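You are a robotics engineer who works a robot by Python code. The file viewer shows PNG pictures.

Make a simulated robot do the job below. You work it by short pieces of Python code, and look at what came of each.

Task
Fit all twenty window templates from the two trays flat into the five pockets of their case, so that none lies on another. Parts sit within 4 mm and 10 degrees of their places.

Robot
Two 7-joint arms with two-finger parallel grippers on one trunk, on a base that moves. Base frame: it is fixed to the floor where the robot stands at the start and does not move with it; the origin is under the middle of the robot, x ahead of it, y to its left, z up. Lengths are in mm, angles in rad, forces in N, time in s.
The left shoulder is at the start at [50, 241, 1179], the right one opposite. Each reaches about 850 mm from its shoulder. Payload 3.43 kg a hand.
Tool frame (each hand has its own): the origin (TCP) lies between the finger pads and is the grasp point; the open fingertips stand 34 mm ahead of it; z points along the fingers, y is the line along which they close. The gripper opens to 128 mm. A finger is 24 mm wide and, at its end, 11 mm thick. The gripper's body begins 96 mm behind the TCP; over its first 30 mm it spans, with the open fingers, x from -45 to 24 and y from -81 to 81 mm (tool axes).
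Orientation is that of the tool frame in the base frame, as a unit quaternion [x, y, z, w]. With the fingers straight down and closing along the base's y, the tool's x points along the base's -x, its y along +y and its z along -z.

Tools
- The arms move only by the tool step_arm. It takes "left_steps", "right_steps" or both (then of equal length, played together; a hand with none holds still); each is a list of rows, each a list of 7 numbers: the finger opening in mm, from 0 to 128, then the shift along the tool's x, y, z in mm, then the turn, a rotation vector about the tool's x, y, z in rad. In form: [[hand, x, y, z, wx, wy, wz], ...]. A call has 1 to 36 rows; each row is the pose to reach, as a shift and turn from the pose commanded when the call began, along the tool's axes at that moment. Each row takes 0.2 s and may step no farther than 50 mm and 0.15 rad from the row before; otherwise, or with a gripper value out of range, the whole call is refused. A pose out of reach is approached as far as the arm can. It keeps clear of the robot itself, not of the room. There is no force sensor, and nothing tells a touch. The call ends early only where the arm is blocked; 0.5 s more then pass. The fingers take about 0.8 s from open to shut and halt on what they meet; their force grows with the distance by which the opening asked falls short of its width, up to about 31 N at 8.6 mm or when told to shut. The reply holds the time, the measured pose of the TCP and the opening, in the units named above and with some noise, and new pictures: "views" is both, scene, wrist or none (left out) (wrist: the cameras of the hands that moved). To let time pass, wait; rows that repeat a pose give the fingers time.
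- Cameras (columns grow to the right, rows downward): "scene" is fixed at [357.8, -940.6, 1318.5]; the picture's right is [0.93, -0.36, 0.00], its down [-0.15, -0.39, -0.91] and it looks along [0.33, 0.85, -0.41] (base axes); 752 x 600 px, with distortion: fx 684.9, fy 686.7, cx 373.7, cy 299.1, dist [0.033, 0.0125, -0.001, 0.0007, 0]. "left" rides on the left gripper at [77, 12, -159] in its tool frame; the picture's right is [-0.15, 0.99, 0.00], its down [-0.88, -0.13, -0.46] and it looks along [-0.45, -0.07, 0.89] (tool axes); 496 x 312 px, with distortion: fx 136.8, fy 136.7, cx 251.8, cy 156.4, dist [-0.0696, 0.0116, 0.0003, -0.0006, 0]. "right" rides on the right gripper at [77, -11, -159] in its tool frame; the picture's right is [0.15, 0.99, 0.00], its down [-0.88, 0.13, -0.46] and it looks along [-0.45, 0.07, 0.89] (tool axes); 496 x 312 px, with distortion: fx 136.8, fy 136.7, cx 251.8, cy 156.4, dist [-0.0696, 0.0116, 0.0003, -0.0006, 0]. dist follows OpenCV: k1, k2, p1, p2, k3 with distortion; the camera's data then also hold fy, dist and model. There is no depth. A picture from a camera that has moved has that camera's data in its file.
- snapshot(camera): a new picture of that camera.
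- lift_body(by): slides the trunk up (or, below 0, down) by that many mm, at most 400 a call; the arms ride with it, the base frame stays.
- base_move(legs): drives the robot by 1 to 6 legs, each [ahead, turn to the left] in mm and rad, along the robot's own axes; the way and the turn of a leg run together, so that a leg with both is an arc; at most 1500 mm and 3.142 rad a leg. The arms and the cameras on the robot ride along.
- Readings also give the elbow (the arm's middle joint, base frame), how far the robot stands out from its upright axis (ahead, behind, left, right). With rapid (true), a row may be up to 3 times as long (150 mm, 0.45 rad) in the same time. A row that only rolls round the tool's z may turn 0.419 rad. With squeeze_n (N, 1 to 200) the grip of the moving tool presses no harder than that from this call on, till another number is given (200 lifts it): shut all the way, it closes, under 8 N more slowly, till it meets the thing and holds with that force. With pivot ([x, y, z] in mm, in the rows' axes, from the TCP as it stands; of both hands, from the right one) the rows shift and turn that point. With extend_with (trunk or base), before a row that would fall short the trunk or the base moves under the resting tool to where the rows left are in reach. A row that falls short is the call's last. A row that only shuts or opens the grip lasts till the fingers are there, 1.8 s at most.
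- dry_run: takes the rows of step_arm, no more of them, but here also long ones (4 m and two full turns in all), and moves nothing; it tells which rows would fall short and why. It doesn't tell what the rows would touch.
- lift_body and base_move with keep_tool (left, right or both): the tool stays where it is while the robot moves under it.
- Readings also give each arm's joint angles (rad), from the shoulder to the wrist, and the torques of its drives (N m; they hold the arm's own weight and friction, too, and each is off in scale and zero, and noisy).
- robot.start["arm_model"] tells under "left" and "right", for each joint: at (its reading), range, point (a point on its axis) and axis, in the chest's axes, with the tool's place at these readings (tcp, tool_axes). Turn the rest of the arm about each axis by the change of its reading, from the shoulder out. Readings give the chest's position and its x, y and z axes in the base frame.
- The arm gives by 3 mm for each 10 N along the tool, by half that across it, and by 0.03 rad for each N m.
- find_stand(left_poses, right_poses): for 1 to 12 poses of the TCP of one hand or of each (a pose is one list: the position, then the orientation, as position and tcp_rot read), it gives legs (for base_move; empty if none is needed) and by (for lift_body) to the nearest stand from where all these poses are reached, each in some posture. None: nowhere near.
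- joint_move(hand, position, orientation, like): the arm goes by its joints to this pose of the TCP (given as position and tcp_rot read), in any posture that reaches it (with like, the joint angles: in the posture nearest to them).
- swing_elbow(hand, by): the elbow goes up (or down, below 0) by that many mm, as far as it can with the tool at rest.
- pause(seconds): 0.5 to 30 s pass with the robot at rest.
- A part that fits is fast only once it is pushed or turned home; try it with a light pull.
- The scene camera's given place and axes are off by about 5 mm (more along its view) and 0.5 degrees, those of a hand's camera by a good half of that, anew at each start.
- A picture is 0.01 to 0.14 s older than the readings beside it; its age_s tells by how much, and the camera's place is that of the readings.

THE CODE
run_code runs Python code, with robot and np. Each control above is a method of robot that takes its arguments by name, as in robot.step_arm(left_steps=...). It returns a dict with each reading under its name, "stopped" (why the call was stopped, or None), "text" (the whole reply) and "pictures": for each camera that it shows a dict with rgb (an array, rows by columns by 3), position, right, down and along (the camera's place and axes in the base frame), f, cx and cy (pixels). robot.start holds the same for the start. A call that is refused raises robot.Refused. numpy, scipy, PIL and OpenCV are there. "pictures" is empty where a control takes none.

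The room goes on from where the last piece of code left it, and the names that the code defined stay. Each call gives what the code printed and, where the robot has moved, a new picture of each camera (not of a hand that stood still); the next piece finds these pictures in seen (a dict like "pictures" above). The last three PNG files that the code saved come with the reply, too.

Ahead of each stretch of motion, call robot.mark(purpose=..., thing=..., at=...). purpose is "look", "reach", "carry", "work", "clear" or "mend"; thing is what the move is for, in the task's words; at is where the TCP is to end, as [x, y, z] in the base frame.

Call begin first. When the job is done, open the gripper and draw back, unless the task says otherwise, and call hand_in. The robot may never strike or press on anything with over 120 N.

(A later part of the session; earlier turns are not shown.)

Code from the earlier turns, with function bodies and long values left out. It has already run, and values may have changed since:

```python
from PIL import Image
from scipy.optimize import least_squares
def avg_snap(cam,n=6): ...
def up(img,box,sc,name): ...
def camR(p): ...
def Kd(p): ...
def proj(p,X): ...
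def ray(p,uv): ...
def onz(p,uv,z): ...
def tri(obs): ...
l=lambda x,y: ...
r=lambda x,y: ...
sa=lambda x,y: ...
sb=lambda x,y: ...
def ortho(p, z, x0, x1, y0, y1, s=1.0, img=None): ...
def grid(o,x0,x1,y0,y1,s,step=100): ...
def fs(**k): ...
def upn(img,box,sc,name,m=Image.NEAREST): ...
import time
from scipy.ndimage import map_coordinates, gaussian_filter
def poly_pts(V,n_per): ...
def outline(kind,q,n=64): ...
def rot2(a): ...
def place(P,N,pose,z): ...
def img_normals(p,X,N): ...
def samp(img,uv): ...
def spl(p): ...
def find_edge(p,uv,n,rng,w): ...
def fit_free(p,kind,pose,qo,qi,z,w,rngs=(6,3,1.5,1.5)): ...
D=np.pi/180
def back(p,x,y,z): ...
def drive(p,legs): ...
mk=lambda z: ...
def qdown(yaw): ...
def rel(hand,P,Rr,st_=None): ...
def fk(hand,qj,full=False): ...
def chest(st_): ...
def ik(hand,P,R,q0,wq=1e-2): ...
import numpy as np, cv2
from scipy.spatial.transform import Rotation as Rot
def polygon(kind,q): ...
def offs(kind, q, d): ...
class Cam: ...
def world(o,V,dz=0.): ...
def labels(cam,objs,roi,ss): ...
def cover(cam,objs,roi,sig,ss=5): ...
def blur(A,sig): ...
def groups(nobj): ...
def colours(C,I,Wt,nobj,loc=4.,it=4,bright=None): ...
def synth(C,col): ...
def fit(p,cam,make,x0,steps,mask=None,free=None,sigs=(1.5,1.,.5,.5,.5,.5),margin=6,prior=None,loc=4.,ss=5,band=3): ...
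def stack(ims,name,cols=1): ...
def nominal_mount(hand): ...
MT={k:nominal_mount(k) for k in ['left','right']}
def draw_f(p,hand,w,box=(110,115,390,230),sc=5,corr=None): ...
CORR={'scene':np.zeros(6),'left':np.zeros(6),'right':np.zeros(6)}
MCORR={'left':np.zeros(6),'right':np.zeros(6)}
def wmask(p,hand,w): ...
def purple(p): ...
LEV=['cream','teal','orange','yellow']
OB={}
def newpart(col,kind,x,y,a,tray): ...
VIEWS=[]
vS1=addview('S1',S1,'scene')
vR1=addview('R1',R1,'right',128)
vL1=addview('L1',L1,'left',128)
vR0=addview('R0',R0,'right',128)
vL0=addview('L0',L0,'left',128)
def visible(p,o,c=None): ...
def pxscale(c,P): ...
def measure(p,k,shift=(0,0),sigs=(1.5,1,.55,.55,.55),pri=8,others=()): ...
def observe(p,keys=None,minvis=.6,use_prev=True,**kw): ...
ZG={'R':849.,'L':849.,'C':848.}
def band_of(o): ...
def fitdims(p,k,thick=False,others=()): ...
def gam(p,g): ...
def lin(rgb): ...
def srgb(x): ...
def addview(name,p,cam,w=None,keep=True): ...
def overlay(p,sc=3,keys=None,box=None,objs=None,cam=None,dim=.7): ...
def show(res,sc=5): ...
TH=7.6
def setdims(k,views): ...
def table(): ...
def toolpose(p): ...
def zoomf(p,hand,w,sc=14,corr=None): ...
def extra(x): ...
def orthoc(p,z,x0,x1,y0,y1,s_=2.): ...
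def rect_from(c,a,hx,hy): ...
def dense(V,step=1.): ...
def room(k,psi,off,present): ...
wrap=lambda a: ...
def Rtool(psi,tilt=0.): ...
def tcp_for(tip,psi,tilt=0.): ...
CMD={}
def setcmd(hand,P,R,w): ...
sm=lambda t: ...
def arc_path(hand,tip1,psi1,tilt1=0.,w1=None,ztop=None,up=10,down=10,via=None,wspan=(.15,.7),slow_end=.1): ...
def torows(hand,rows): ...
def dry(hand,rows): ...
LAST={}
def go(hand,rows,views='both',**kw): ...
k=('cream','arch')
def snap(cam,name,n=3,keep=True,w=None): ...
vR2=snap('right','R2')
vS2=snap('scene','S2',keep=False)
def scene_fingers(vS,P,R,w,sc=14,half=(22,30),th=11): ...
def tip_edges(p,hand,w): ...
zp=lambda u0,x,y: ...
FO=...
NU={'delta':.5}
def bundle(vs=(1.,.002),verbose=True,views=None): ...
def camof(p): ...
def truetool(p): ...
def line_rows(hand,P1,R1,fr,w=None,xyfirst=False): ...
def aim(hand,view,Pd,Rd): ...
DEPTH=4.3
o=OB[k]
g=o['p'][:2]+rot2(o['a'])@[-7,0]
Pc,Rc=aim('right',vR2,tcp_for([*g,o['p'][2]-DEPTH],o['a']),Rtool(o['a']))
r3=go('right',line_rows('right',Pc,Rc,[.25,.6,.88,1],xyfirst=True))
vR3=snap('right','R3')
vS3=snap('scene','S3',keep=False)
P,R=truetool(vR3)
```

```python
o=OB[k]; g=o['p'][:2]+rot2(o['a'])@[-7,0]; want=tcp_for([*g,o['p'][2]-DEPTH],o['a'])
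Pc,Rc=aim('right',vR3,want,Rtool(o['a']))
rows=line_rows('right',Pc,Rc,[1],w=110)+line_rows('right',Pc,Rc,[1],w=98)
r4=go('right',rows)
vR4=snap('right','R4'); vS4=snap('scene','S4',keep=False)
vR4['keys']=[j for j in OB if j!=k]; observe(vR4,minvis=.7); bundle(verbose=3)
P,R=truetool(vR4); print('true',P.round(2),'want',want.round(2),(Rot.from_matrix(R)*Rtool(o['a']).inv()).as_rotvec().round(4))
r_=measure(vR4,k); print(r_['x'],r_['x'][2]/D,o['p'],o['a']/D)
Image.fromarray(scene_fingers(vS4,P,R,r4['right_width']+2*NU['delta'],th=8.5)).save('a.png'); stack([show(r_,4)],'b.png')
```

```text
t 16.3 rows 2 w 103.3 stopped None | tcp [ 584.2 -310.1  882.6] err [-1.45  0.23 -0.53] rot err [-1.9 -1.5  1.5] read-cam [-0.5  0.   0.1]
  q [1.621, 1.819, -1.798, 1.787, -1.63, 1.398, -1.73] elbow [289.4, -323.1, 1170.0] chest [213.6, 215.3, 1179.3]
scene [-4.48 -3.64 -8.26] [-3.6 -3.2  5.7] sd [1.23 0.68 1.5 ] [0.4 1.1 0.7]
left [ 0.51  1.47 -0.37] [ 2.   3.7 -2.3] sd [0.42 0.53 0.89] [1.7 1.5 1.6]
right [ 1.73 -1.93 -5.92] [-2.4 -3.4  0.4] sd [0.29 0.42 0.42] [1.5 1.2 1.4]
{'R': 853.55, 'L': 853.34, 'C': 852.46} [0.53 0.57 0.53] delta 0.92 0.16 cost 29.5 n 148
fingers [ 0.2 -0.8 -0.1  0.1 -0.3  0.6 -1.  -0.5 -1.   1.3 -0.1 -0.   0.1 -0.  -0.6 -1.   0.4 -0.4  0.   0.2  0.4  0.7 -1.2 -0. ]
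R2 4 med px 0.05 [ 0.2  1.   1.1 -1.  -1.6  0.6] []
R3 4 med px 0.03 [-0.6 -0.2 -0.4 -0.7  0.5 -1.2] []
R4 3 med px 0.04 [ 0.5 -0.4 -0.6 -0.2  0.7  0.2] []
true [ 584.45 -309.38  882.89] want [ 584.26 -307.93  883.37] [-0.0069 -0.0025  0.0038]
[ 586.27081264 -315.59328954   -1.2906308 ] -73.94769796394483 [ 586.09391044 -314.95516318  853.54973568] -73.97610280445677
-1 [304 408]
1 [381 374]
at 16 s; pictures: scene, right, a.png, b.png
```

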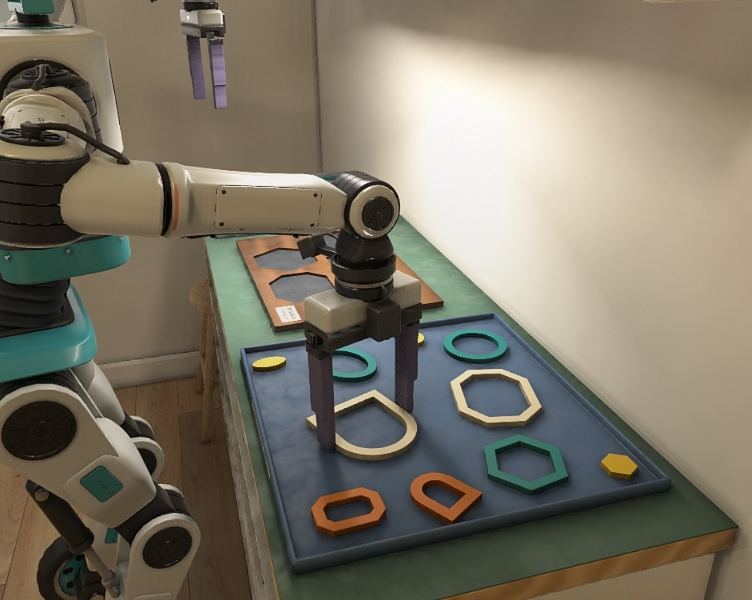

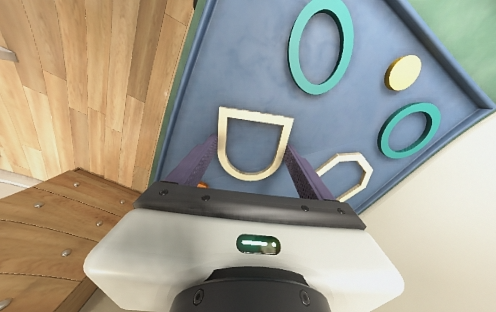

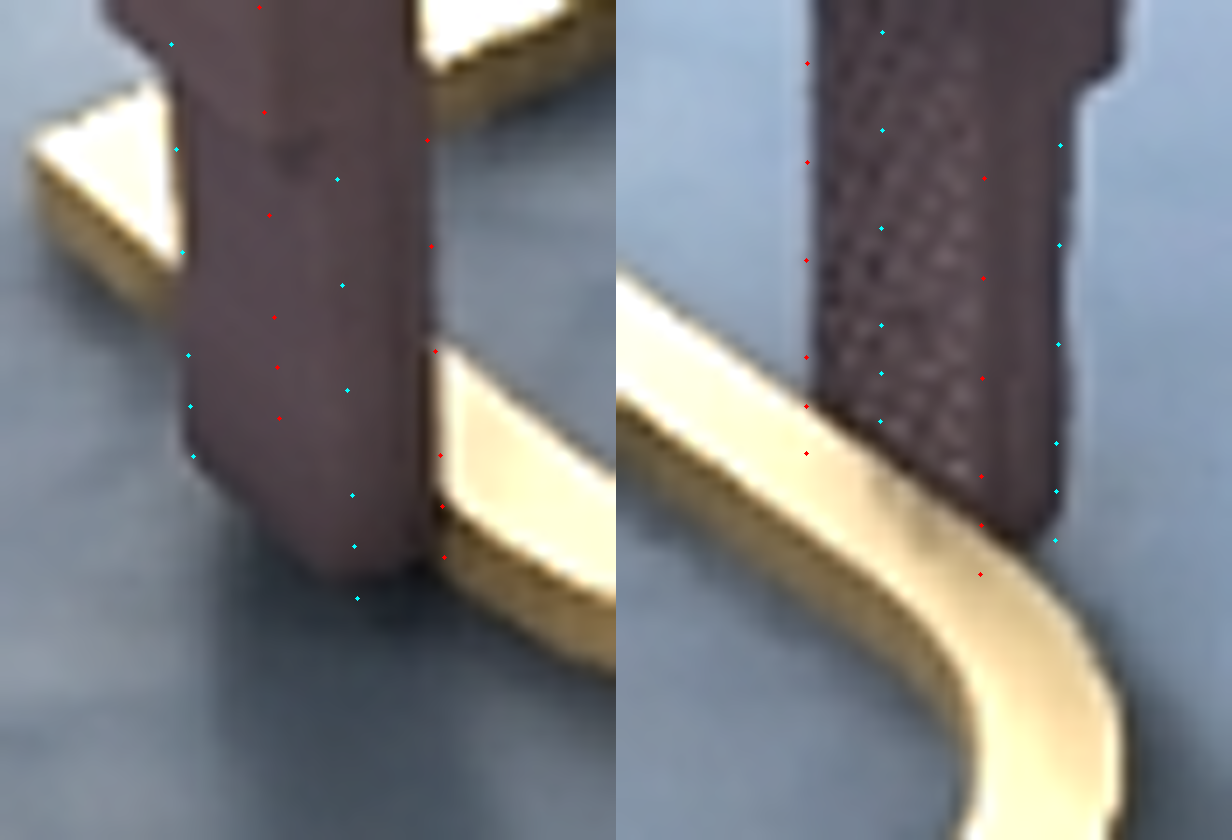

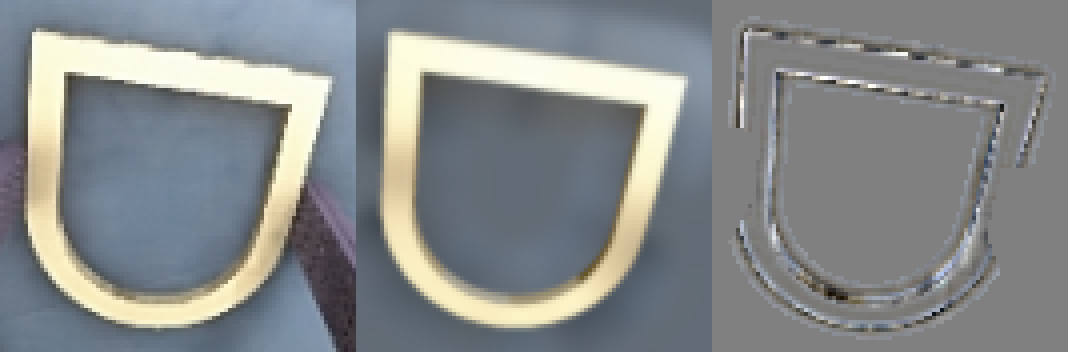

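```python
HELD={}; OFF={'right':np.array([-1.5,1.8,-.5]),'left':np.zeros(3)}
def grab(hand,k,view,x):
    P,R=truetool(view); o=OB[k]
    HELD[hand]=dict(k=k,p=R.T@(np.r_[x[:2],o['p'][2]]-P),R=R.T@Rot.from_euler('z',x[2]).as_matrix())
    print('in hand',HELD[hand]['p'].round(2),'tips below top',round(o['p'][2]-(P+R@[0,0,34])[2],2))
def hole_of(k):
    i=LEV.index(k[0]); return ('P',k[1]) if i==0 else (LEV[i-1],k[1])
SYM={'circle':None,'hex':np.pi/3,'oct':np.pi,'oval':np.pi,'arch':2*np.pi}
def place_pose(hand,psi_near,gap,target=None):
    H=HELD[hand]; k=H['k']; ho=target or OB[hole_of(k)]; tl=CMD[hand]['tilt'] if abs(CMD[hand]['tilt'])>.03 else 0.
    M=Rtool(0,tl).as_matrix()@H['R']; a0=np.arctan2(M[1,0],M[0,0]); sy=SYM[k[1]]
    psi=psi_near if sy is None else psi_near+((ho['a']-a0-psi_near+sy/2)%sy-sy/2)
    R=Rtool(psi,tl); P=np.r_[ho['p'][:2],ho['p'][2]+gap+TH]-R.apply(H['p'])
    return P,R,psi,tl
def carry(hand,psi_near,gap=3.,lift=45,via=None,run=True):
    P,R,psi,tl=place_pose(hand,psi_near,gap); tip=P-OFF[hand]+R.apply([0,0,34.])
    rows=arc_path(hand,tip,psi,tl,ztop=ZG['R']+lift,up=9,down=6,via=via,slow_end=.06); t=dry(hand,rows)
    if t!='every row is in reach' or not run: print(t); return None
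    k=HELD[hand]['k']; robot.mark(purpose='carry',thing=f'{k[0]} {k[1]} window template',at=[float(v) for v in rows[-1][1]])
    return go(hand,rows)
grab('right',k,vR4,r_['x'])
r5=carry('right',-3*D)
vR5=snap('right','R5'); vR5['keys']=[j for j in OB if j!=k and j!=('P','arch')]
Image.fromarray(overlay(vR5,3,keys=vR5['keys']+[('P','arch')])).save('a.png')
```

```text
in hand [-6.26 -0.01 29.38] tips below top 4.66
t 19.8 rows 16 w 103.0 stopped None | tcp [754.6 172.3 893.4] err [-0.23  0.34  0.42] rot err [ 1.  -5.9 -0.9] read-cam [-0.2 -0.1 -0.7]
  q [1.555, 0.44, -1.705, 1.398, -1.564, 1.426, -1.984] elbow [601.3, -82.7, 1169.2] chest [214.2, 217.7, 1177.6]
at 20 s; pictures: scene, right, a.png
```

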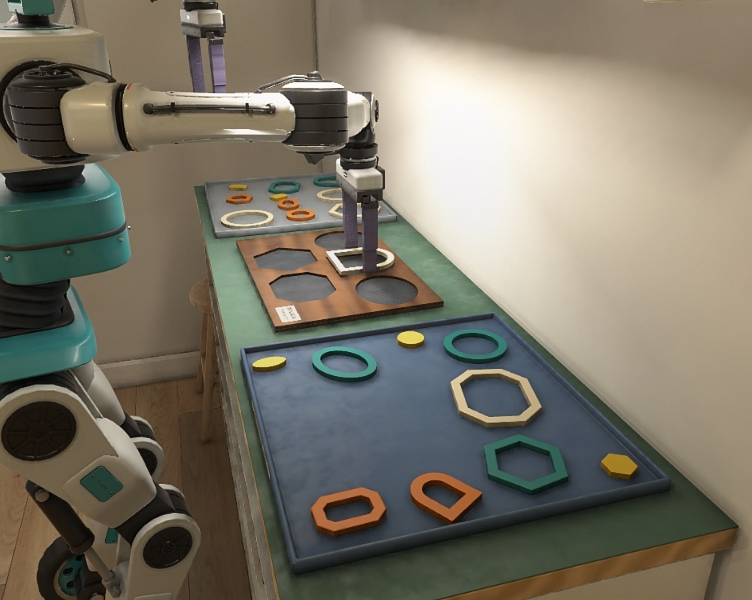

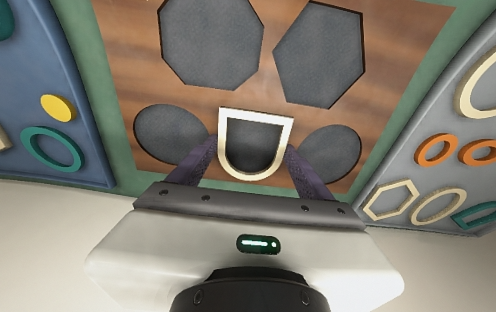

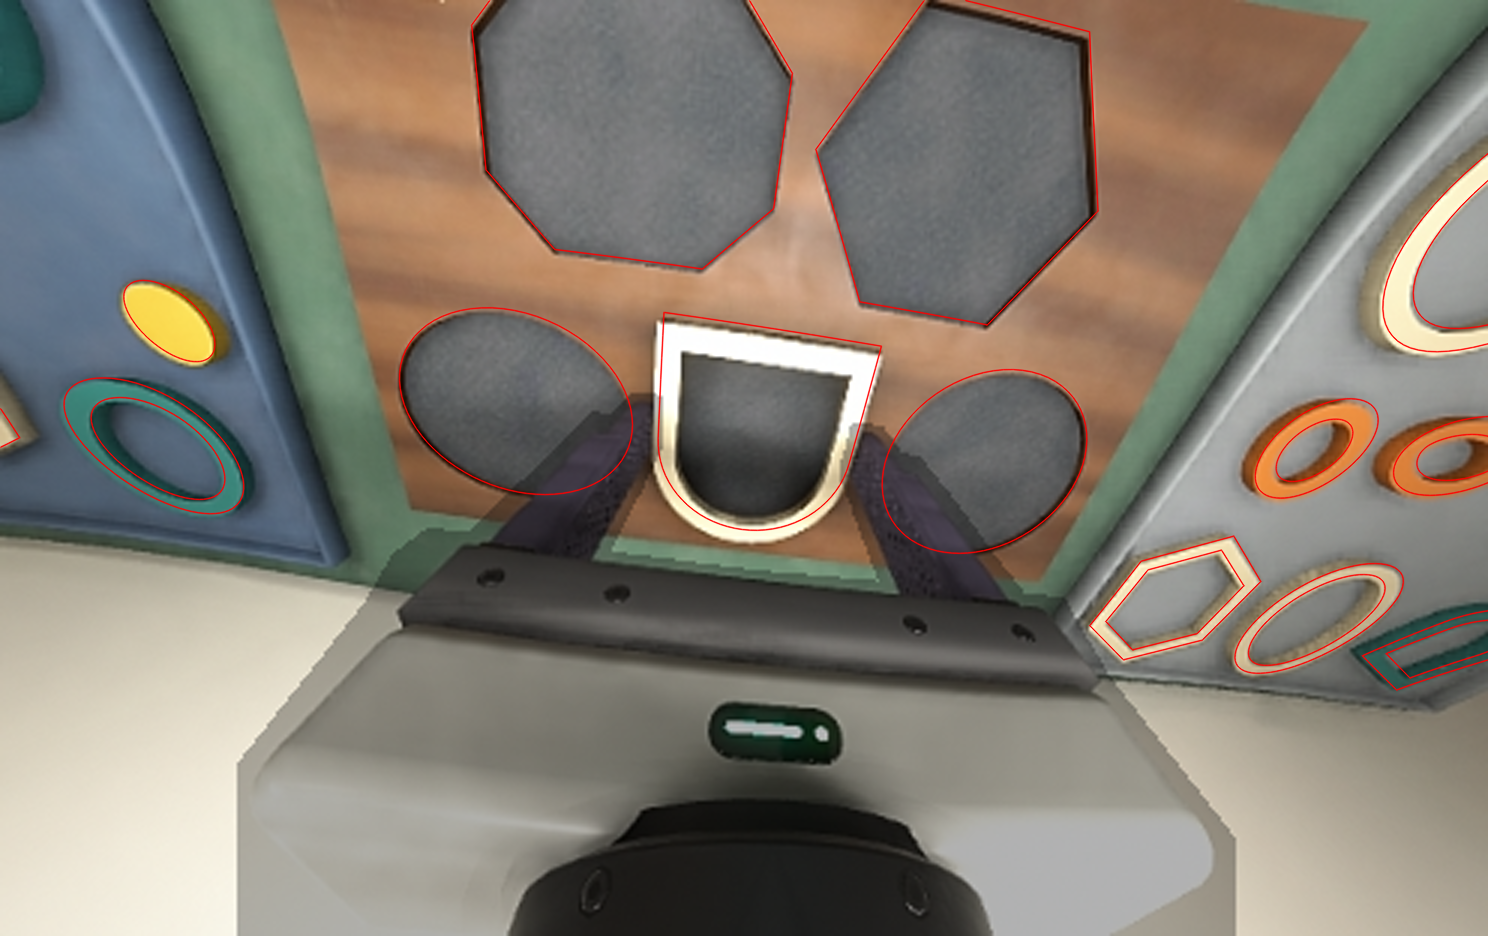

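```python
def held_obj(hand,P,R,y=None):
    H=HELD[hand]; y=np.zeros(5) if y is None else y
    Rr=R@Rot.from_rotvec([0,y[4],0]).as_matrix()@H['R']
    return dict(OB[H['k']],p=P+R@(H['p']+y[:3]),R=Rr,a=y[3],layer=1)
def mask_held(v,hand):
    c=Cam(MT[hand],CORR[hand]); o=held_obj(hand,np.zeros(3),np.eye(3)); V=polygon(o['kind'],offs(o['kind'],o['out'],-1.5))
    uv=np.vstack([c.proj(world(o,V,dz)) for dz in (0,-TH)]); m=np.zeros((312,496),np.uint8)
    cv2.fillConvexPoly(m,cv2.convexHull(np.round(uv*16).astype(np.int32)),1,8,4)
    v['fmask']=v['mask'].copy(); v['mask']=v['mask']|cv2.dilate(m,np.ones((3,3),np.uint8))
def fit_held(v,hand,others=(),pz=.5,pt=.02,free=(0,)):
    P,R=truetool(v); c=camof(v); o=OB[HELD[hand]['k']]; rad=np.mean(o['out'][:2])
    def make(y):
        ob=held_obj(hand,P,R,y); ob['out']=offs(o['kind'],o['out'],-y[5])
        if o.get('inn') is not None: ob['inn']=offs(o['kind'],o['inn'],y[5])
        return [ob]+list(others)
    return fit(v,c,make,np.zeros(6),[.4,.4,1.,.4/rad,1./rad,.3],mask=v['fmask'],sigs=(1,.55,.55,.55,.55),prior=[3,3,pz,.001 if o['kind']=='circle' else .1,pt,.3],free=list(free))
OB[k]['held']=True
mask_held(vR5,'right'); res=observe(vR5,minvis=.55); bundle(verbose=2)
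for j in OB:
    if j[0]=='P' and j in vR5['obs']: print(j,fitdims(vR5,j,thick=True)['x'][3:].round(2),np.round(OB[j]['out'],2))
rh=fit_held(vR5,'right',others=[OB['P','arch']],pz=3,pt=.1); print(rh['x'].round(3),rh['sd'].round(3))
rh4=fit_held(dict(vR4,fmask=vR4['mask']),'right',pz=3,pt=.1); print(rh4['x'].round(3),rh4['sd'].round(3))
rh=fit_held(vR5,'right',others=[OB['P','arch']]); print(rh['x'].round(3),rh['sd'].round(3))
P,R=truetool(vR5); ob=held_obj('right',P,R,rh['x']); print(ob['p'],OB['P','arch']['p'])
stack([show(r_,2) for r_ in res.values()],'a.png',2); stack([show(rh,4)],'b.png')
```

```text
scene [-4.61 -3.6  -8.44] [-3.5 -2.8  5.9] sd [1.2  0.63 1.44] [0.4 1.1 0.7]
left [ 0.59  1.56 -0.42] [ 2.   3.5 -2. ] sd [0.41 0.52 0.87] [1.7 1.5 1.6]
right [ 1.68 -1.95 -5.96] [-2.3 -3.2  0.7] sd [0.25 0.37 0.4 ] [1.2 1.  1.3]
{'R': 853.6, 'L': 853.41, 'C': 852.52} [0.49 0.53 0.5 ] delta 0.93 0.16 cost 34.1 n 168
fingers [ 0.2 -0.8 -0.1 -0.  -0.3  0.6 -1.  -0.5 -1.1  1.3 -0.1  0.   0.1  0.1 -0.6 -1.   0.4 -0.5 -0.  -0.   0.3  0.7 -1.2 -0. ]
R4 3 med px 0.04 [ 0.5 -0.3 -0.5 -0.3  0.6  0.3] []
R5 10 med px 0.05 [-0.  -1.3 -0.2  0.8  1.6 -0.2] []
('P', 'hex') [ 4.16  0.   55.57] [55.67]
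('P', 'oct') [ 4.39  0.   62.03 51.93 28.43] [61.7  52.   28.18]
('P', 'circle') [ 1.62  0.   58.31] [58.91]
('P', 'oval') [ 2.09  0.   62.72 51.64] [62.91 51.93 -1.3 ]
[-0.195 -0.029  0.118  0.001  0.004  0.187] [0.018 0.017 0.049 0.    0.001 0.01 ]
[-0.069  0.018  0.189  0.     0.001  0.158] [0.025 0.021 0.064 0.001 0.001 0.013]
[-0.184 -0.027  0.108  0.001  0.004  0.183] [0.018 0.017 0.049 0.    0.001 0.01 ]
[759.81406513 172.1662457  863.40710477] [759.92195565 173.45552003 852.52368904]
at 20 s; pictures: a.png, b.png
```

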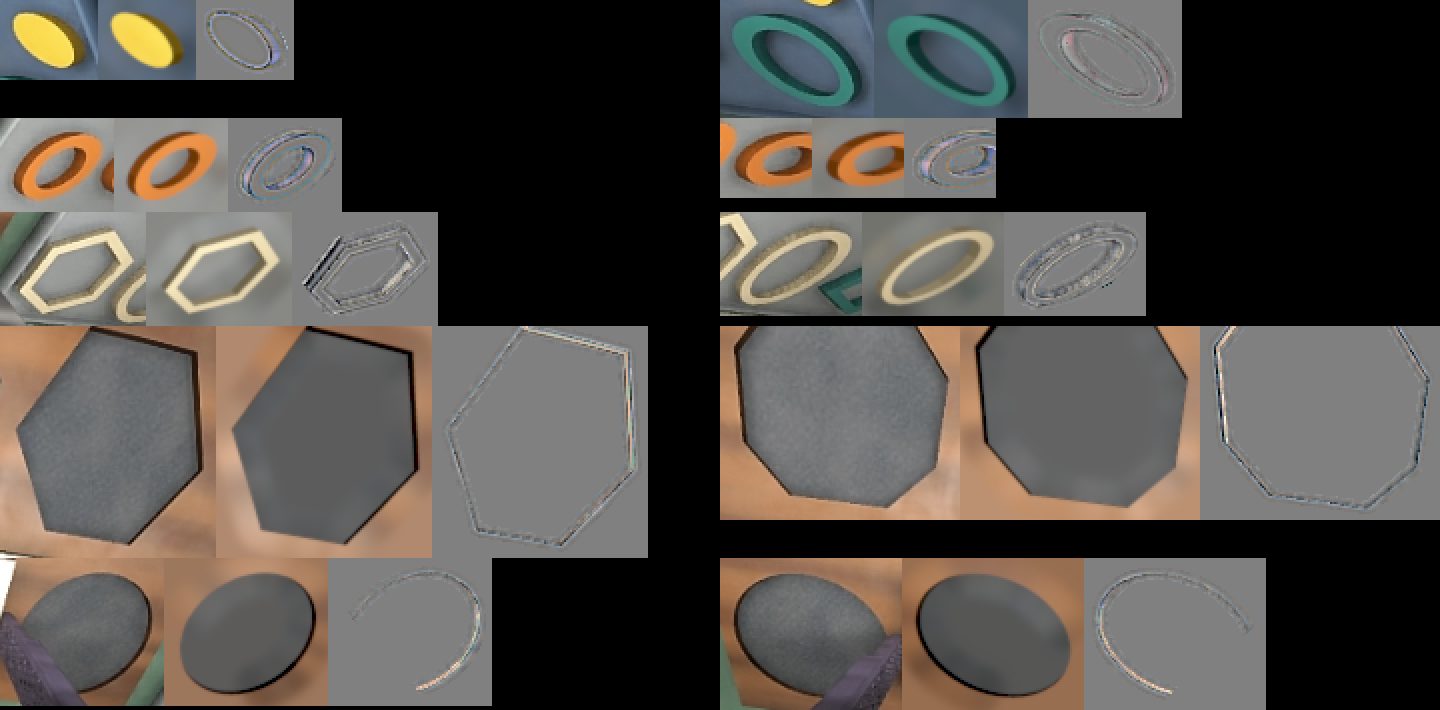

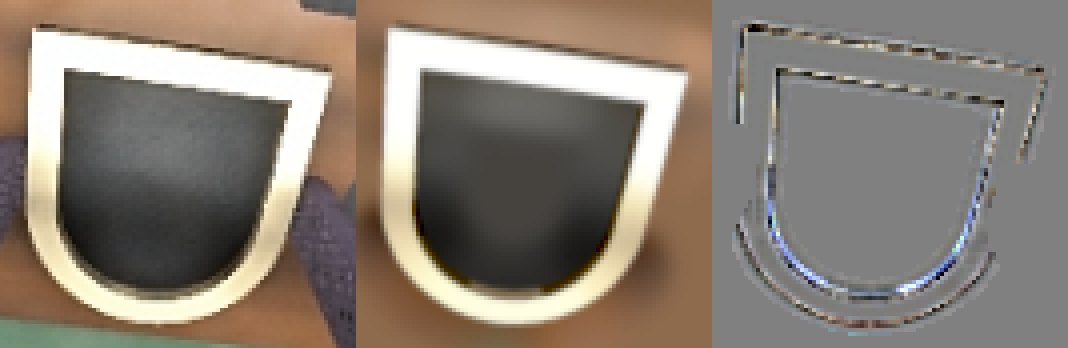

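```python
def localize(v,keys=None,minvis=.55,vs=(1.,.002)):
    """camera pose of a hand view from the known things in it"""
    v.setdefault('adj',np.zeros(6))
    for it in range(2):
        observe(v,keys,minvis=minvis,sigs=(1.5,1,.55,.55) if it==0 else (.55,.55,.55)); ks=list(v['obs'])
        if not ks: return
        P=np.array([OB[j]['p'] for j in ks]); uv=np.array([v['obs'][j]['uv'] for j in ks]); Li=np.array([v['obs'][j]['Li'] for j in ks])
        def f(a):
            r=np.einsum('nij,nj->ni',Li,Cam(v,CORR[v['cam']]+a).proj(P)-uv).ravel()*.8; r=np.sign(r)*np.sqrt(8*(np.sqrt(1+r*r/4)-1))
            return np.r_[r,a/([vs[0]]*3+[vs[1]]*3)]
        v['adj']=least_squares(f,v['adj'],x_scale=[1,1,1,.002,.002,.002]).x
    e=camof(v).proj(P)-uv; v['e']=dict(zip(ks,e))
    bad=[(j,x_.round(1).tolist()) for j,x_ in zip(ks,e) if np.linalg.norm(x_)>.45]
    print(f"  {v['name']}: {len(ks)} things, med {np.median(np.linalg.norm(e,axis=1)):.2f} px, adj",(v['adj']*[1,1,1,1e3,1e3,1e3]).round(1),bad if bad else '')
CNT=[10]
def check(hand,keep=False,img=True):
    """look at the held part over its hole"""
    k=HELD[hand]['k']; hk=hole_of(k); CNT[0]+=1
    v=snap(hand,hand[0].upper()+str(CNT[0]),keep=keep); mask_held(v,hand)
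    v['keys']=[j for j in OB if not OB[j].get('held') and j!=('P',k[1]) and j[0]=='P' or (OB[j]['grp']!='C' and not OB[j].get('held'))]
    localize(v)
    rh=fit_held(v,hand,others=[OB['P','arch']] if k==('cream','arch') else [OB[hk]]); P,R=truetool(v); ob=held_obj(hand,P,R,rh['x']); ho=OB[hk]
    M=ob['R']@Rot.from_euler('z',ob['a']).as_matrix(); a=np.arctan2(M[1,0],M[0,0]); sy=SYM[k[1]]
    da=0 if sy is None else (ho['a']-a+sy/2)%sy-sy/2
    tips=[(P+R@[x_,sg*v['w']/2,34])[2]-ho['p'][2] for sg in (-1,1) for x_ in (-11,11)]
    d=dict(v=v,d=ho['p'][:2]-ob['p'][:2],da=da,gap=ob['p'][2]-TH-ho['p'][2],tip=min(tips),ob=ob,a=a,rh=rh,tilt=M[2,:2])
    print(f"  to hole {d['d'].round(2)} turn {da*1e3:.1f} mrad; bottom {d['gap']:.2f} over rim; tips {d['tip']:.2f}; part tilt {(M[2,:2]*1e3).round(0)} slip {rh['x'].round(3)}")
    if img: stack([show(rh,4)],'h.png')
    return d
def nudge(hand,d,dz,fr=(.5,1),turn=True,xy=True,xyfirst=True):
    c=CMD[hand]; da=d['da'] if turn else 0; Rz=Rot.from_euler('z',da); Pt,_=truetool(d['v']); arm=Pt-d['ob']['p']
    P1=c['P']+np.r_[d['d'] if xy else (0,0),dz]+Rz.apply(arm)-arm
    return go(hand,line_rows(hand,P1,Rz*c['R'],fr,xyfirst=xyfirst))
d=check('right',img=False)
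nudge('right',d,1.3-d['gap'],turn=abs(d['da'])>.005)
d=check('right')
```

```text
R11: 10 things, med 0.04 px, adj [-0.2 -1.3 -0.2  1.   1.8 -0. ] 
  to hole [0.16 1.38] turn -1.0 mrad; bottom 3.26 over rim; tips 6.14; part tilt [-7.  2.] slip [-0.202 -0.025  0.108  0.001  0.005  0.184]
t 20.6 rows 2 w 103.0 stopped None | tcp [755.5 173.9 891.6] err [0.48 0.59 0.62] rot err [ 0.6 -3.8  0.1] read-cam [-0.8 -0.1 -0.8]
  q [1.552, 0.435, -1.707, 1.389, -1.566, 1.424, -1.988] elbow [603.2, -83.9, 1168.4] chest [214.2, 217.8, 1177.6]
  R12: 10 things, med 0.05 px, adj [-0.7 -1.6  0.9 -0.3  0.7  1.9] 
  to hole [-1.2   0.45] turn -0.5 mrad; bottom 0.58 over rim; tips 3.43; part tilt [-8.  2.] slip [-0.164 -0.012  0.056  0.002  0.005  0.147]
at 21 s; pictures: scene, h.png
```

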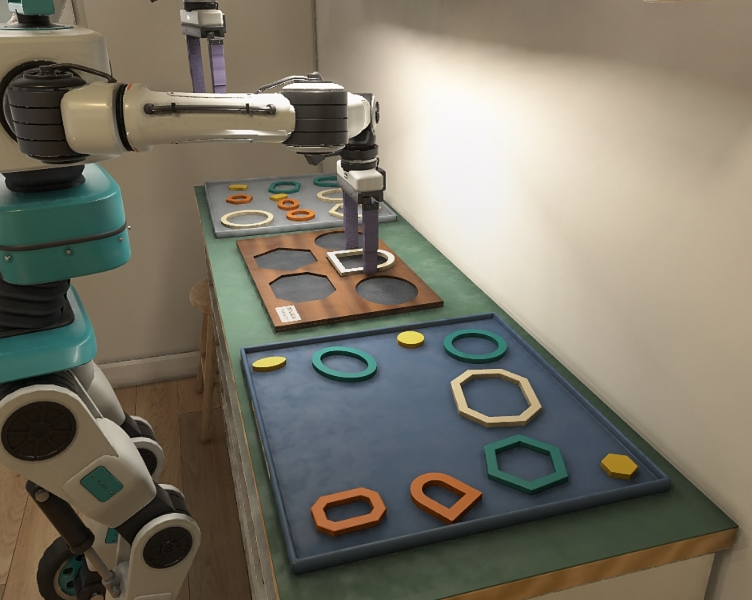

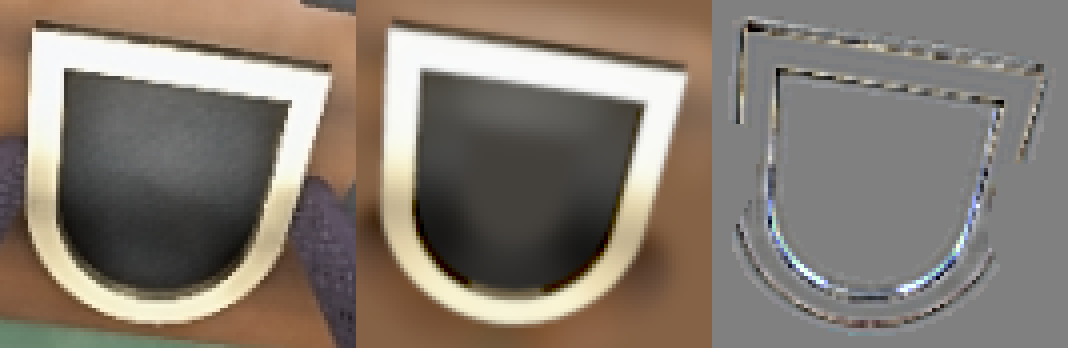

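```python
LOG=[]
def logerr(hand,v,tag=''):
    P,R=truetool(v); c=CMD[hand]; e=P-c['P']; er=(Rot.from_matrix(R)*c['R'].inv()).as_rotvec()*1e3
    LOG.append((hand,v['name'],tag,e,er,np.array(LAST['r'][hand+'_joint angles']))); print('  true-cmd',e.round(2),er.round(1))
    return e
logerr('right',d['v'])
nudge('right',d,-2.5,fr=(.1,.55,1),turn=False,xyfirst=True) if False else None
c=CMD['right']; P1=c['P']+np.r_[d['d'],0]
rows=line_rows('right',P1,c['R'],[1])+line_rows('right',P1+[0,0,-1.2],c['R'],[1])+line_rows('right',P1+[0,0,-2.5],c['R'],[1])
go('right',rows); d=check('right'); logerr('right',d['v'])
up(seen['scene']['rgb'] if False else robot.snapshot(camera='scene')['pictures']['scene']['rgb'],(310,225,410,290),12,'a.png')
```

```text
true-cmd [-0.4  -0.08 -0.87] [ 2.1 -4.  -1.2]
t 21.7 rows 3 w 103.0 stopped None | tcp [755.2 175.4 888.8] err [1.45 1.61 0.29] rot err [ 0.2 -4.8 -0.7] read-cam [-1.  -1.  -0.9]
  q [1.548, 0.431, -1.709, 1.386, -1.567, 1.419, -1.986] elbow [604.4, -83.2, 1171.2] chest [214.2, 217.8, 1177.6]
  R13: 9 things, med 0.04 px, adj [-1.1 -1.7  0.5 -0.5  1.3  1.2] 
  to hole [-0.81 -0.77] turn 0.4 mrad; bottom -2.09 over rim; tips 0.93; part tilt [-5.  2.] slip [-0.246  0.001  0.236  0.001  0.003  0.144]
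  true-cmd [ 0.29  0.68 -0.86] [ 1.9 -5.2 -1.1]
at 22 s; pictures: scene, h.png, a.png
```

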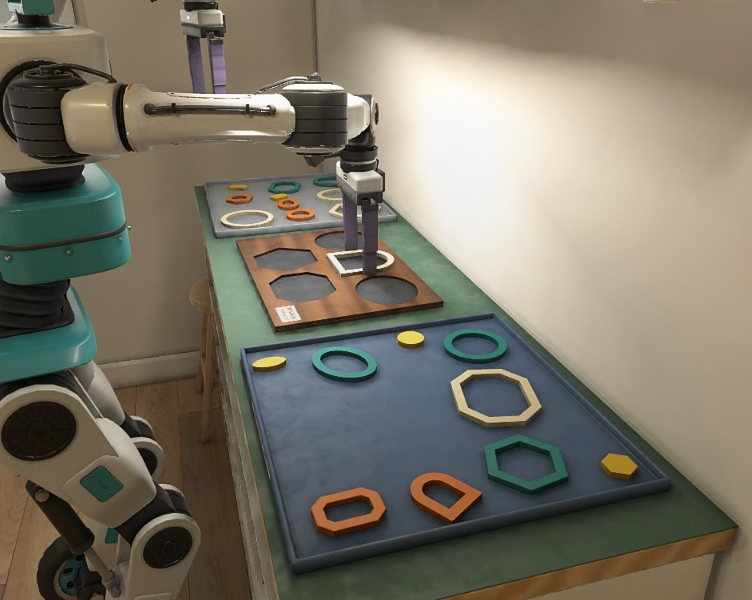

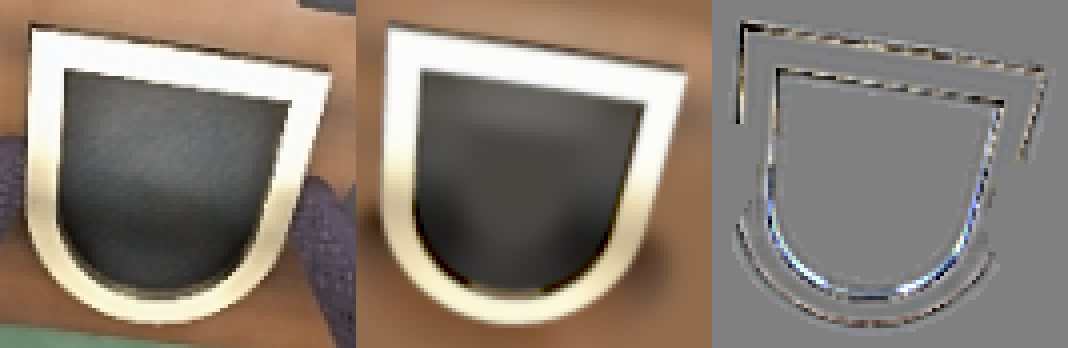

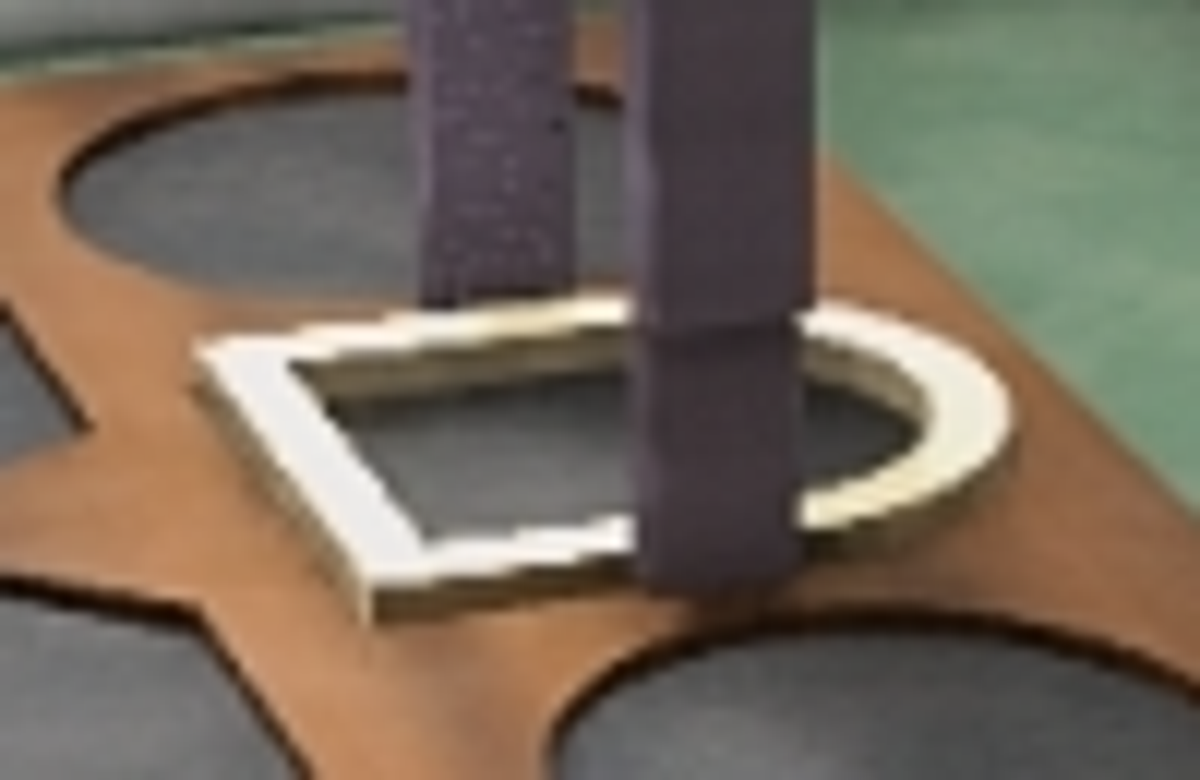

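```python
def width_of(k,psi):
    o=OB[k]; V=world(o,polygon(o['kind'],o['out']))[:,:2]@[-np.sin(psi),np.cos(psi)]; return V.max()-V.min()
def seat(hand,d):
    """book the held part as lying in its place"""
    k=HELD[hand]['k']; o=OB[k]; o['held']=False; o['grp']='C'; o['dz']=TH-4.4; o['proud']=TH-4.4
    o['p']=np.r_[d['ob']['p'][:2],ZG['C']+o['dz']]; o['a']=d['a']
    for p in VIEWS:
        p['obs'].pop(k,None); p['keys']=[j for j in p.get('keys',list(OB)) if j!=k]
    del HELD[hand]
def release_rows(hand,shift=None,by=9):
    c=CMD[hand]; rows=[]; P=c['P']; k=HELD[hand]['k']
    if shift is not None: P=P+shift; rows+=line_rows(hand,P,c['R'],[1])
    return rows+line_rows(hand,P,c['R'],[1],w=min(128,LAST['r'][hand+'_width']+by))
def after(hand,rows,f):
    """rows that follow other rows in the same call"""
    old=CMD[hand]
    if rows: w,P,R,ps,ti=rows[-1]; CMD[hand]=dict(P=P,R=R,psi=ps,tilt=ti,w=w)
    try: return rows+f()
    finally: CMD[hand]=old
GR={}
def grasp_pose(k,psi,off=0.,tilt=0.,side=0.):
    o=OB[k]; f=np.array([np.cos(psi),np.sin(psi)]); g=o['p'][:2]+off*f+side*np.array([-f[1],f[0]])
    return tcp_for([*g,o['p'][2]-DEPTH+11*abs(np.sin(tilt))],psi,tilt),Rtool(psi,tilt)
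def reach_rows(hand,k,psi,off=0.,tilt=0.,margin=6,above=0.,side=0.,lift=45,via=None,up=10):
    P,R=grasp_pose(k,psi,off,tilt,side); GR[hand]=dict(k=k,psi=psi,off=off,tilt=tilt,side=side)
    return arc_path(hand,P-OFF[hand]+R.apply([0,0,34.])+[0,0,above],psi,tilt,w1=min(128,width_of(k,psi)+2*margin),ztop=ZG['R']+lift,up=up,down=max(4,16-above),via=via,slow_end=.06)
def release(hand,d,shift=None,by=9):
    k=HELD[hand]['k']; rows=release_rows(hand,shift,by)
    robot.mark(purpose='clear',thing=f'{k[0]} {k[1]} window template',at=[float(v) for v in rows[-1][1]])
    go(hand,rows,views='none'); 
    if shift is not None: d['ob']['p'][:2]+=shift[:2]
    seat(hand,d)
def reach(hand,k,psi,**kw):
    rows=reach_rows(hand,k,psi,**kw); t=dry(hand,rows)
    if t!='every row is in reach': print(t); return None
    robot.mark(purpose='reach',thing=f'{k[0]} {k[1]} window template',at=[float(v) for v in rows[-1][1]])
    go(hand,rows); return at_part(hand)
def at_part(hand):
    g=GR[hand]; k=g['k']; CNT[0]+=1; v=snap(hand,hand[0].upper()+str(CNT[0]),keep=False)
    localize(v,[j for j in OB if not OB[j].get('held') and (OB[j]['grp']!='C' or j[0]=='P' and OB['cream',j[1]]['grp']!='C')],minvis=.6); logerr(hand,v)
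    P,R=truetool(v); Pw,Rw=grasp_pose(k,g['psi'],g['off'],g['tilt'],g['side']); e=Pw-P
    if k in v['obs']: e[:2]+=(camof(v).onz(v['obs'][k]['uv'],OB[k]['p'][2])-OB[k]['p'])[:2]
    print('  to grasp (tool axes)',(R.T@e).round(2),'rot',((Rw*Rot.from_matrix(R).inv()).as_rotvec()*1e3).round(1),'part turned',None if k not in v['obs'] else round((v['obs'][k]['a']-OB[k]['a'])*1e3,1))
    g.update(v=v,e=e); return v
OFF['right']=np.array([-1.2,1.2,-.6])
release('right',d,shift=np.array([-.7,-.7,0]))
k=('cream','oct'); v=reach('right',k,OB[k]['a']-np.pi)
up(robot.snapshot(camera='scene')['pictures']['scene']['rgb'],(235,220,450,335),7,'a.png')
```

```text
t 22.6 rows 2 w 111.9 stopped None
  q [1.548, 0.436, -1.709, 1.395, -1.569, 1.419, -1.983] elbow [602.0, -82.6, 1169.6] chest [214.1, 217.7, 1177.6]
t 26.7 rows 19 w 111.9 stopped None | tcp [ 757.7 -311.9  884.1] err [-0.69 -0.    0.19] rot err [ 2.3 -3.   0.9] read-cam [ 0.9 -0.4 -0.6]
  q [1.511, 1.227, -1.707, 1.033, -1.485, 1.393, -1.323] elbow [462.1, -279.6, 1169.3] chest [214.2, 216.5, 1180.4]
  R14: 3 things, med 0.09 px, adj [-0.3  0.1  0.1 -0.6  1.  -1.1] 
  true-cmd [-0.8  -0.2   0.23] [ 1.7 -3.3  2.3]
  to grasp (tool axes) [ 1.31 -0.92  0.83] rot [-1.7  3.3 -2.3] part turned -1.9
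at 27 s; pictures: scene, right, a.png
```

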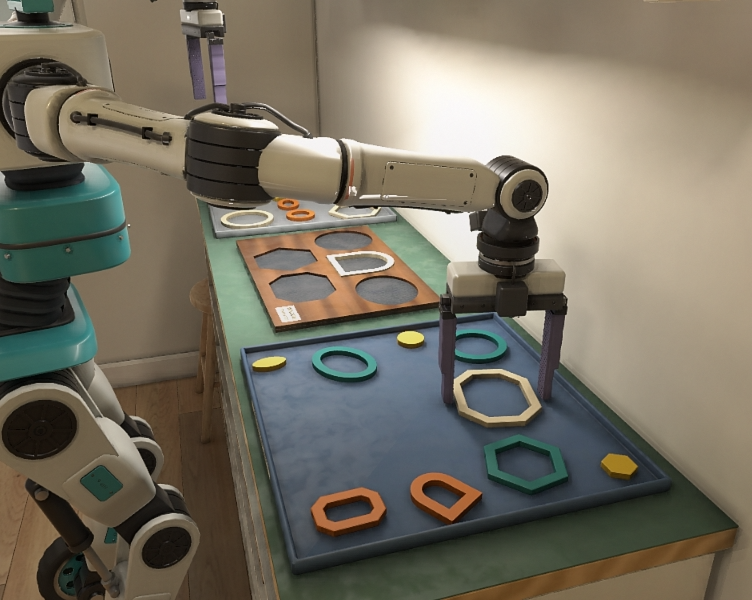

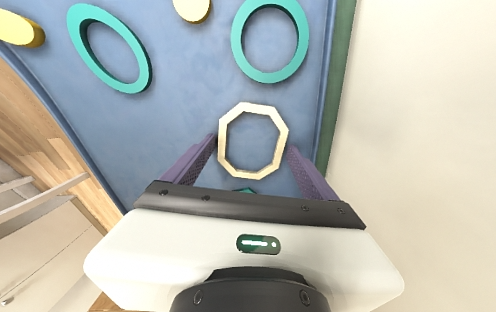

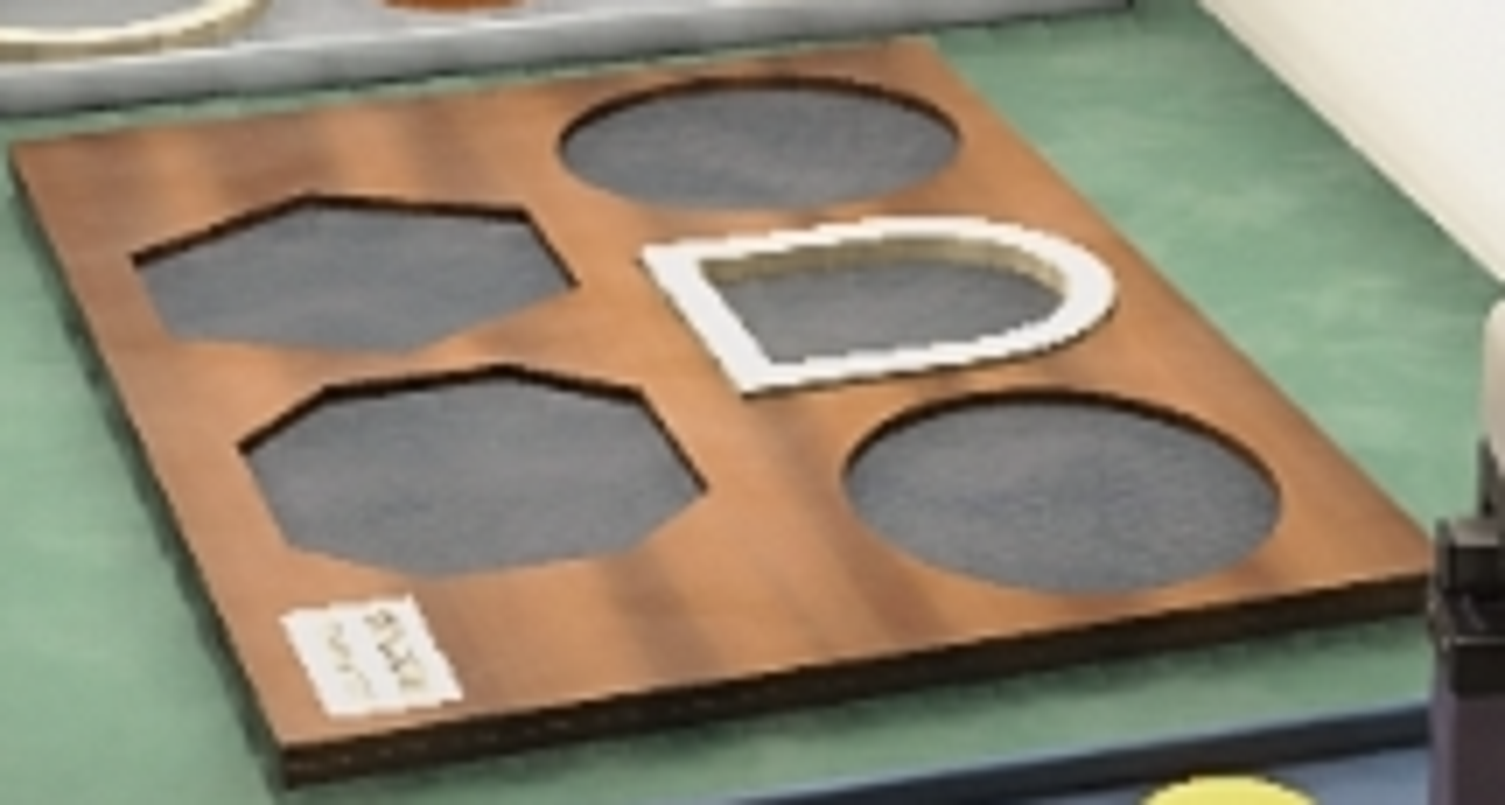

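```python
def close(hand,bite=5.,tol=.7):
    g=GR[hand]; k=g['k']; c=CMD[hand]; e=g['e'].copy(); w=width_of(k,g['psi']); rows=[]; P=c['P']
    if abs(e[2])>tol or np.linalg.norm(e[:2])>2:
        P=P+e; rows+=line_rows(hand,P,c['R'],[1],w=min(c['w'],w+7))
    go(hand,rows+line_rows(hand,P,c['R'],[1],w=w-bite))
    CNT[0]+=1; v=snap(hand,hand[0].upper()+str(CNT[0]),keep=False)
    localize(v,[j for j in g['v']['obs'] if j!=k]); logerr(hand,v)
    r_=measure(v,k); grab(hand,k,v,r_['x']); OB[k]['held']=True; g['v2']=v
    print('  width',round(w,1),'read',LAST['r'][hand+'_width'],'part moved',(r_['x'][:2]-OB[k]['p'][:2]).round(2),round((r_['x'][2]-OB[k]['a'])*1e3,1))
    return v
vS=snap('scene','Sx',keep=False); o=OB['cream','arch']
mk=lambda y:[dict(o,p=np.r_[y[:2],y[3]],a=y[2]),OB['P','arch']]
rr=fit(vS,camof(vS),mk,np.r_[o['p'][:2],o['a'],o['p'][2]],[.5,1,.01,.5],mask=vS['mask'],prior=[1,1,.02,2],free=[0]); print(rr['x'],rr['sd'],o['p'],o['a'],OB['P','arch']['p'],OB['P','arch']['a'])
stack([show(rr,5)],'a.png')
v=close('right')
OFF['right']=np.array([-.6,.3,-.3])
carry('right',-93*D,gap=2.5); d=check('right'); logerr('right',d['v'])
```

```text
[760.46928846 174.14128215  -0.05495063 855.12586338] [0.07474849 0.18767101 0.00132388 0.08112565] [760.02734676 173.5226416  855.72368904] -0.05239541482516258 [759.92195565 173.45552003 852.52368904] -0.05198950936679129
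t 27.8 rows 2 w 101.3 stopped None | tcp [ 758.5 -310.8  883.9] err [ 0.64 -0.4   0.84] rot err [ 0.7 -4.2  1.5] read-cam [-1.4 -1.1 -0.8]
  q [1.511, 1.23, -1.707, 1.042, -1.487, 1.393, -1.316] elbow [461.4, -276.0, 1172.4] chest [214.2, 216.5, 1180.4]
  R15: 2 things, med 0.02 px, adj [-1.4 -0.4  0.5 -0.  -0.3 -0.9] 
  true-cmd [-0.81 -0.05  0.18] [ 0.8 -3.5  2.2]
in hand [ 0.43 -0.25 29.64] tips below top 4.36
  width 101.0 read 101.3 part moved [-0.11  0.78] -0.4
t 31.1 rows 15 w 101.3 stopped None | tcp [625.8 109.1 892.2] err [ 0.65 -0.   -0.37] rot err [ 0.4 -2.6 -1.6] read-cam [-0.7 -0.5 -0.1]
  q [1.567, 0.782, -1.74, 2.047, -1.655, 1.417, -0.106] elbow [560.4, -179.7, 1173.5] chest [214.2, 216.5, 1178.4]
  R16: 2 things, med 0.13 px, adj [ 0.3 -1.8  3.   0.6 -1.7 -0.3] 
  to hole [-1.47  0.34] turn 3.3 mrad; bottom -1.38 over rim; tips 2.06; part tilt [8. 2.] slip [-0.357  0.269  0.249 -0.001  0.009  0.056]
  true-cmd [ 0.59  0.3  -3.93] [ 0.8 -0.9 -2. ]
at 31 s; pictures: scene, right, a.png, h.png
```

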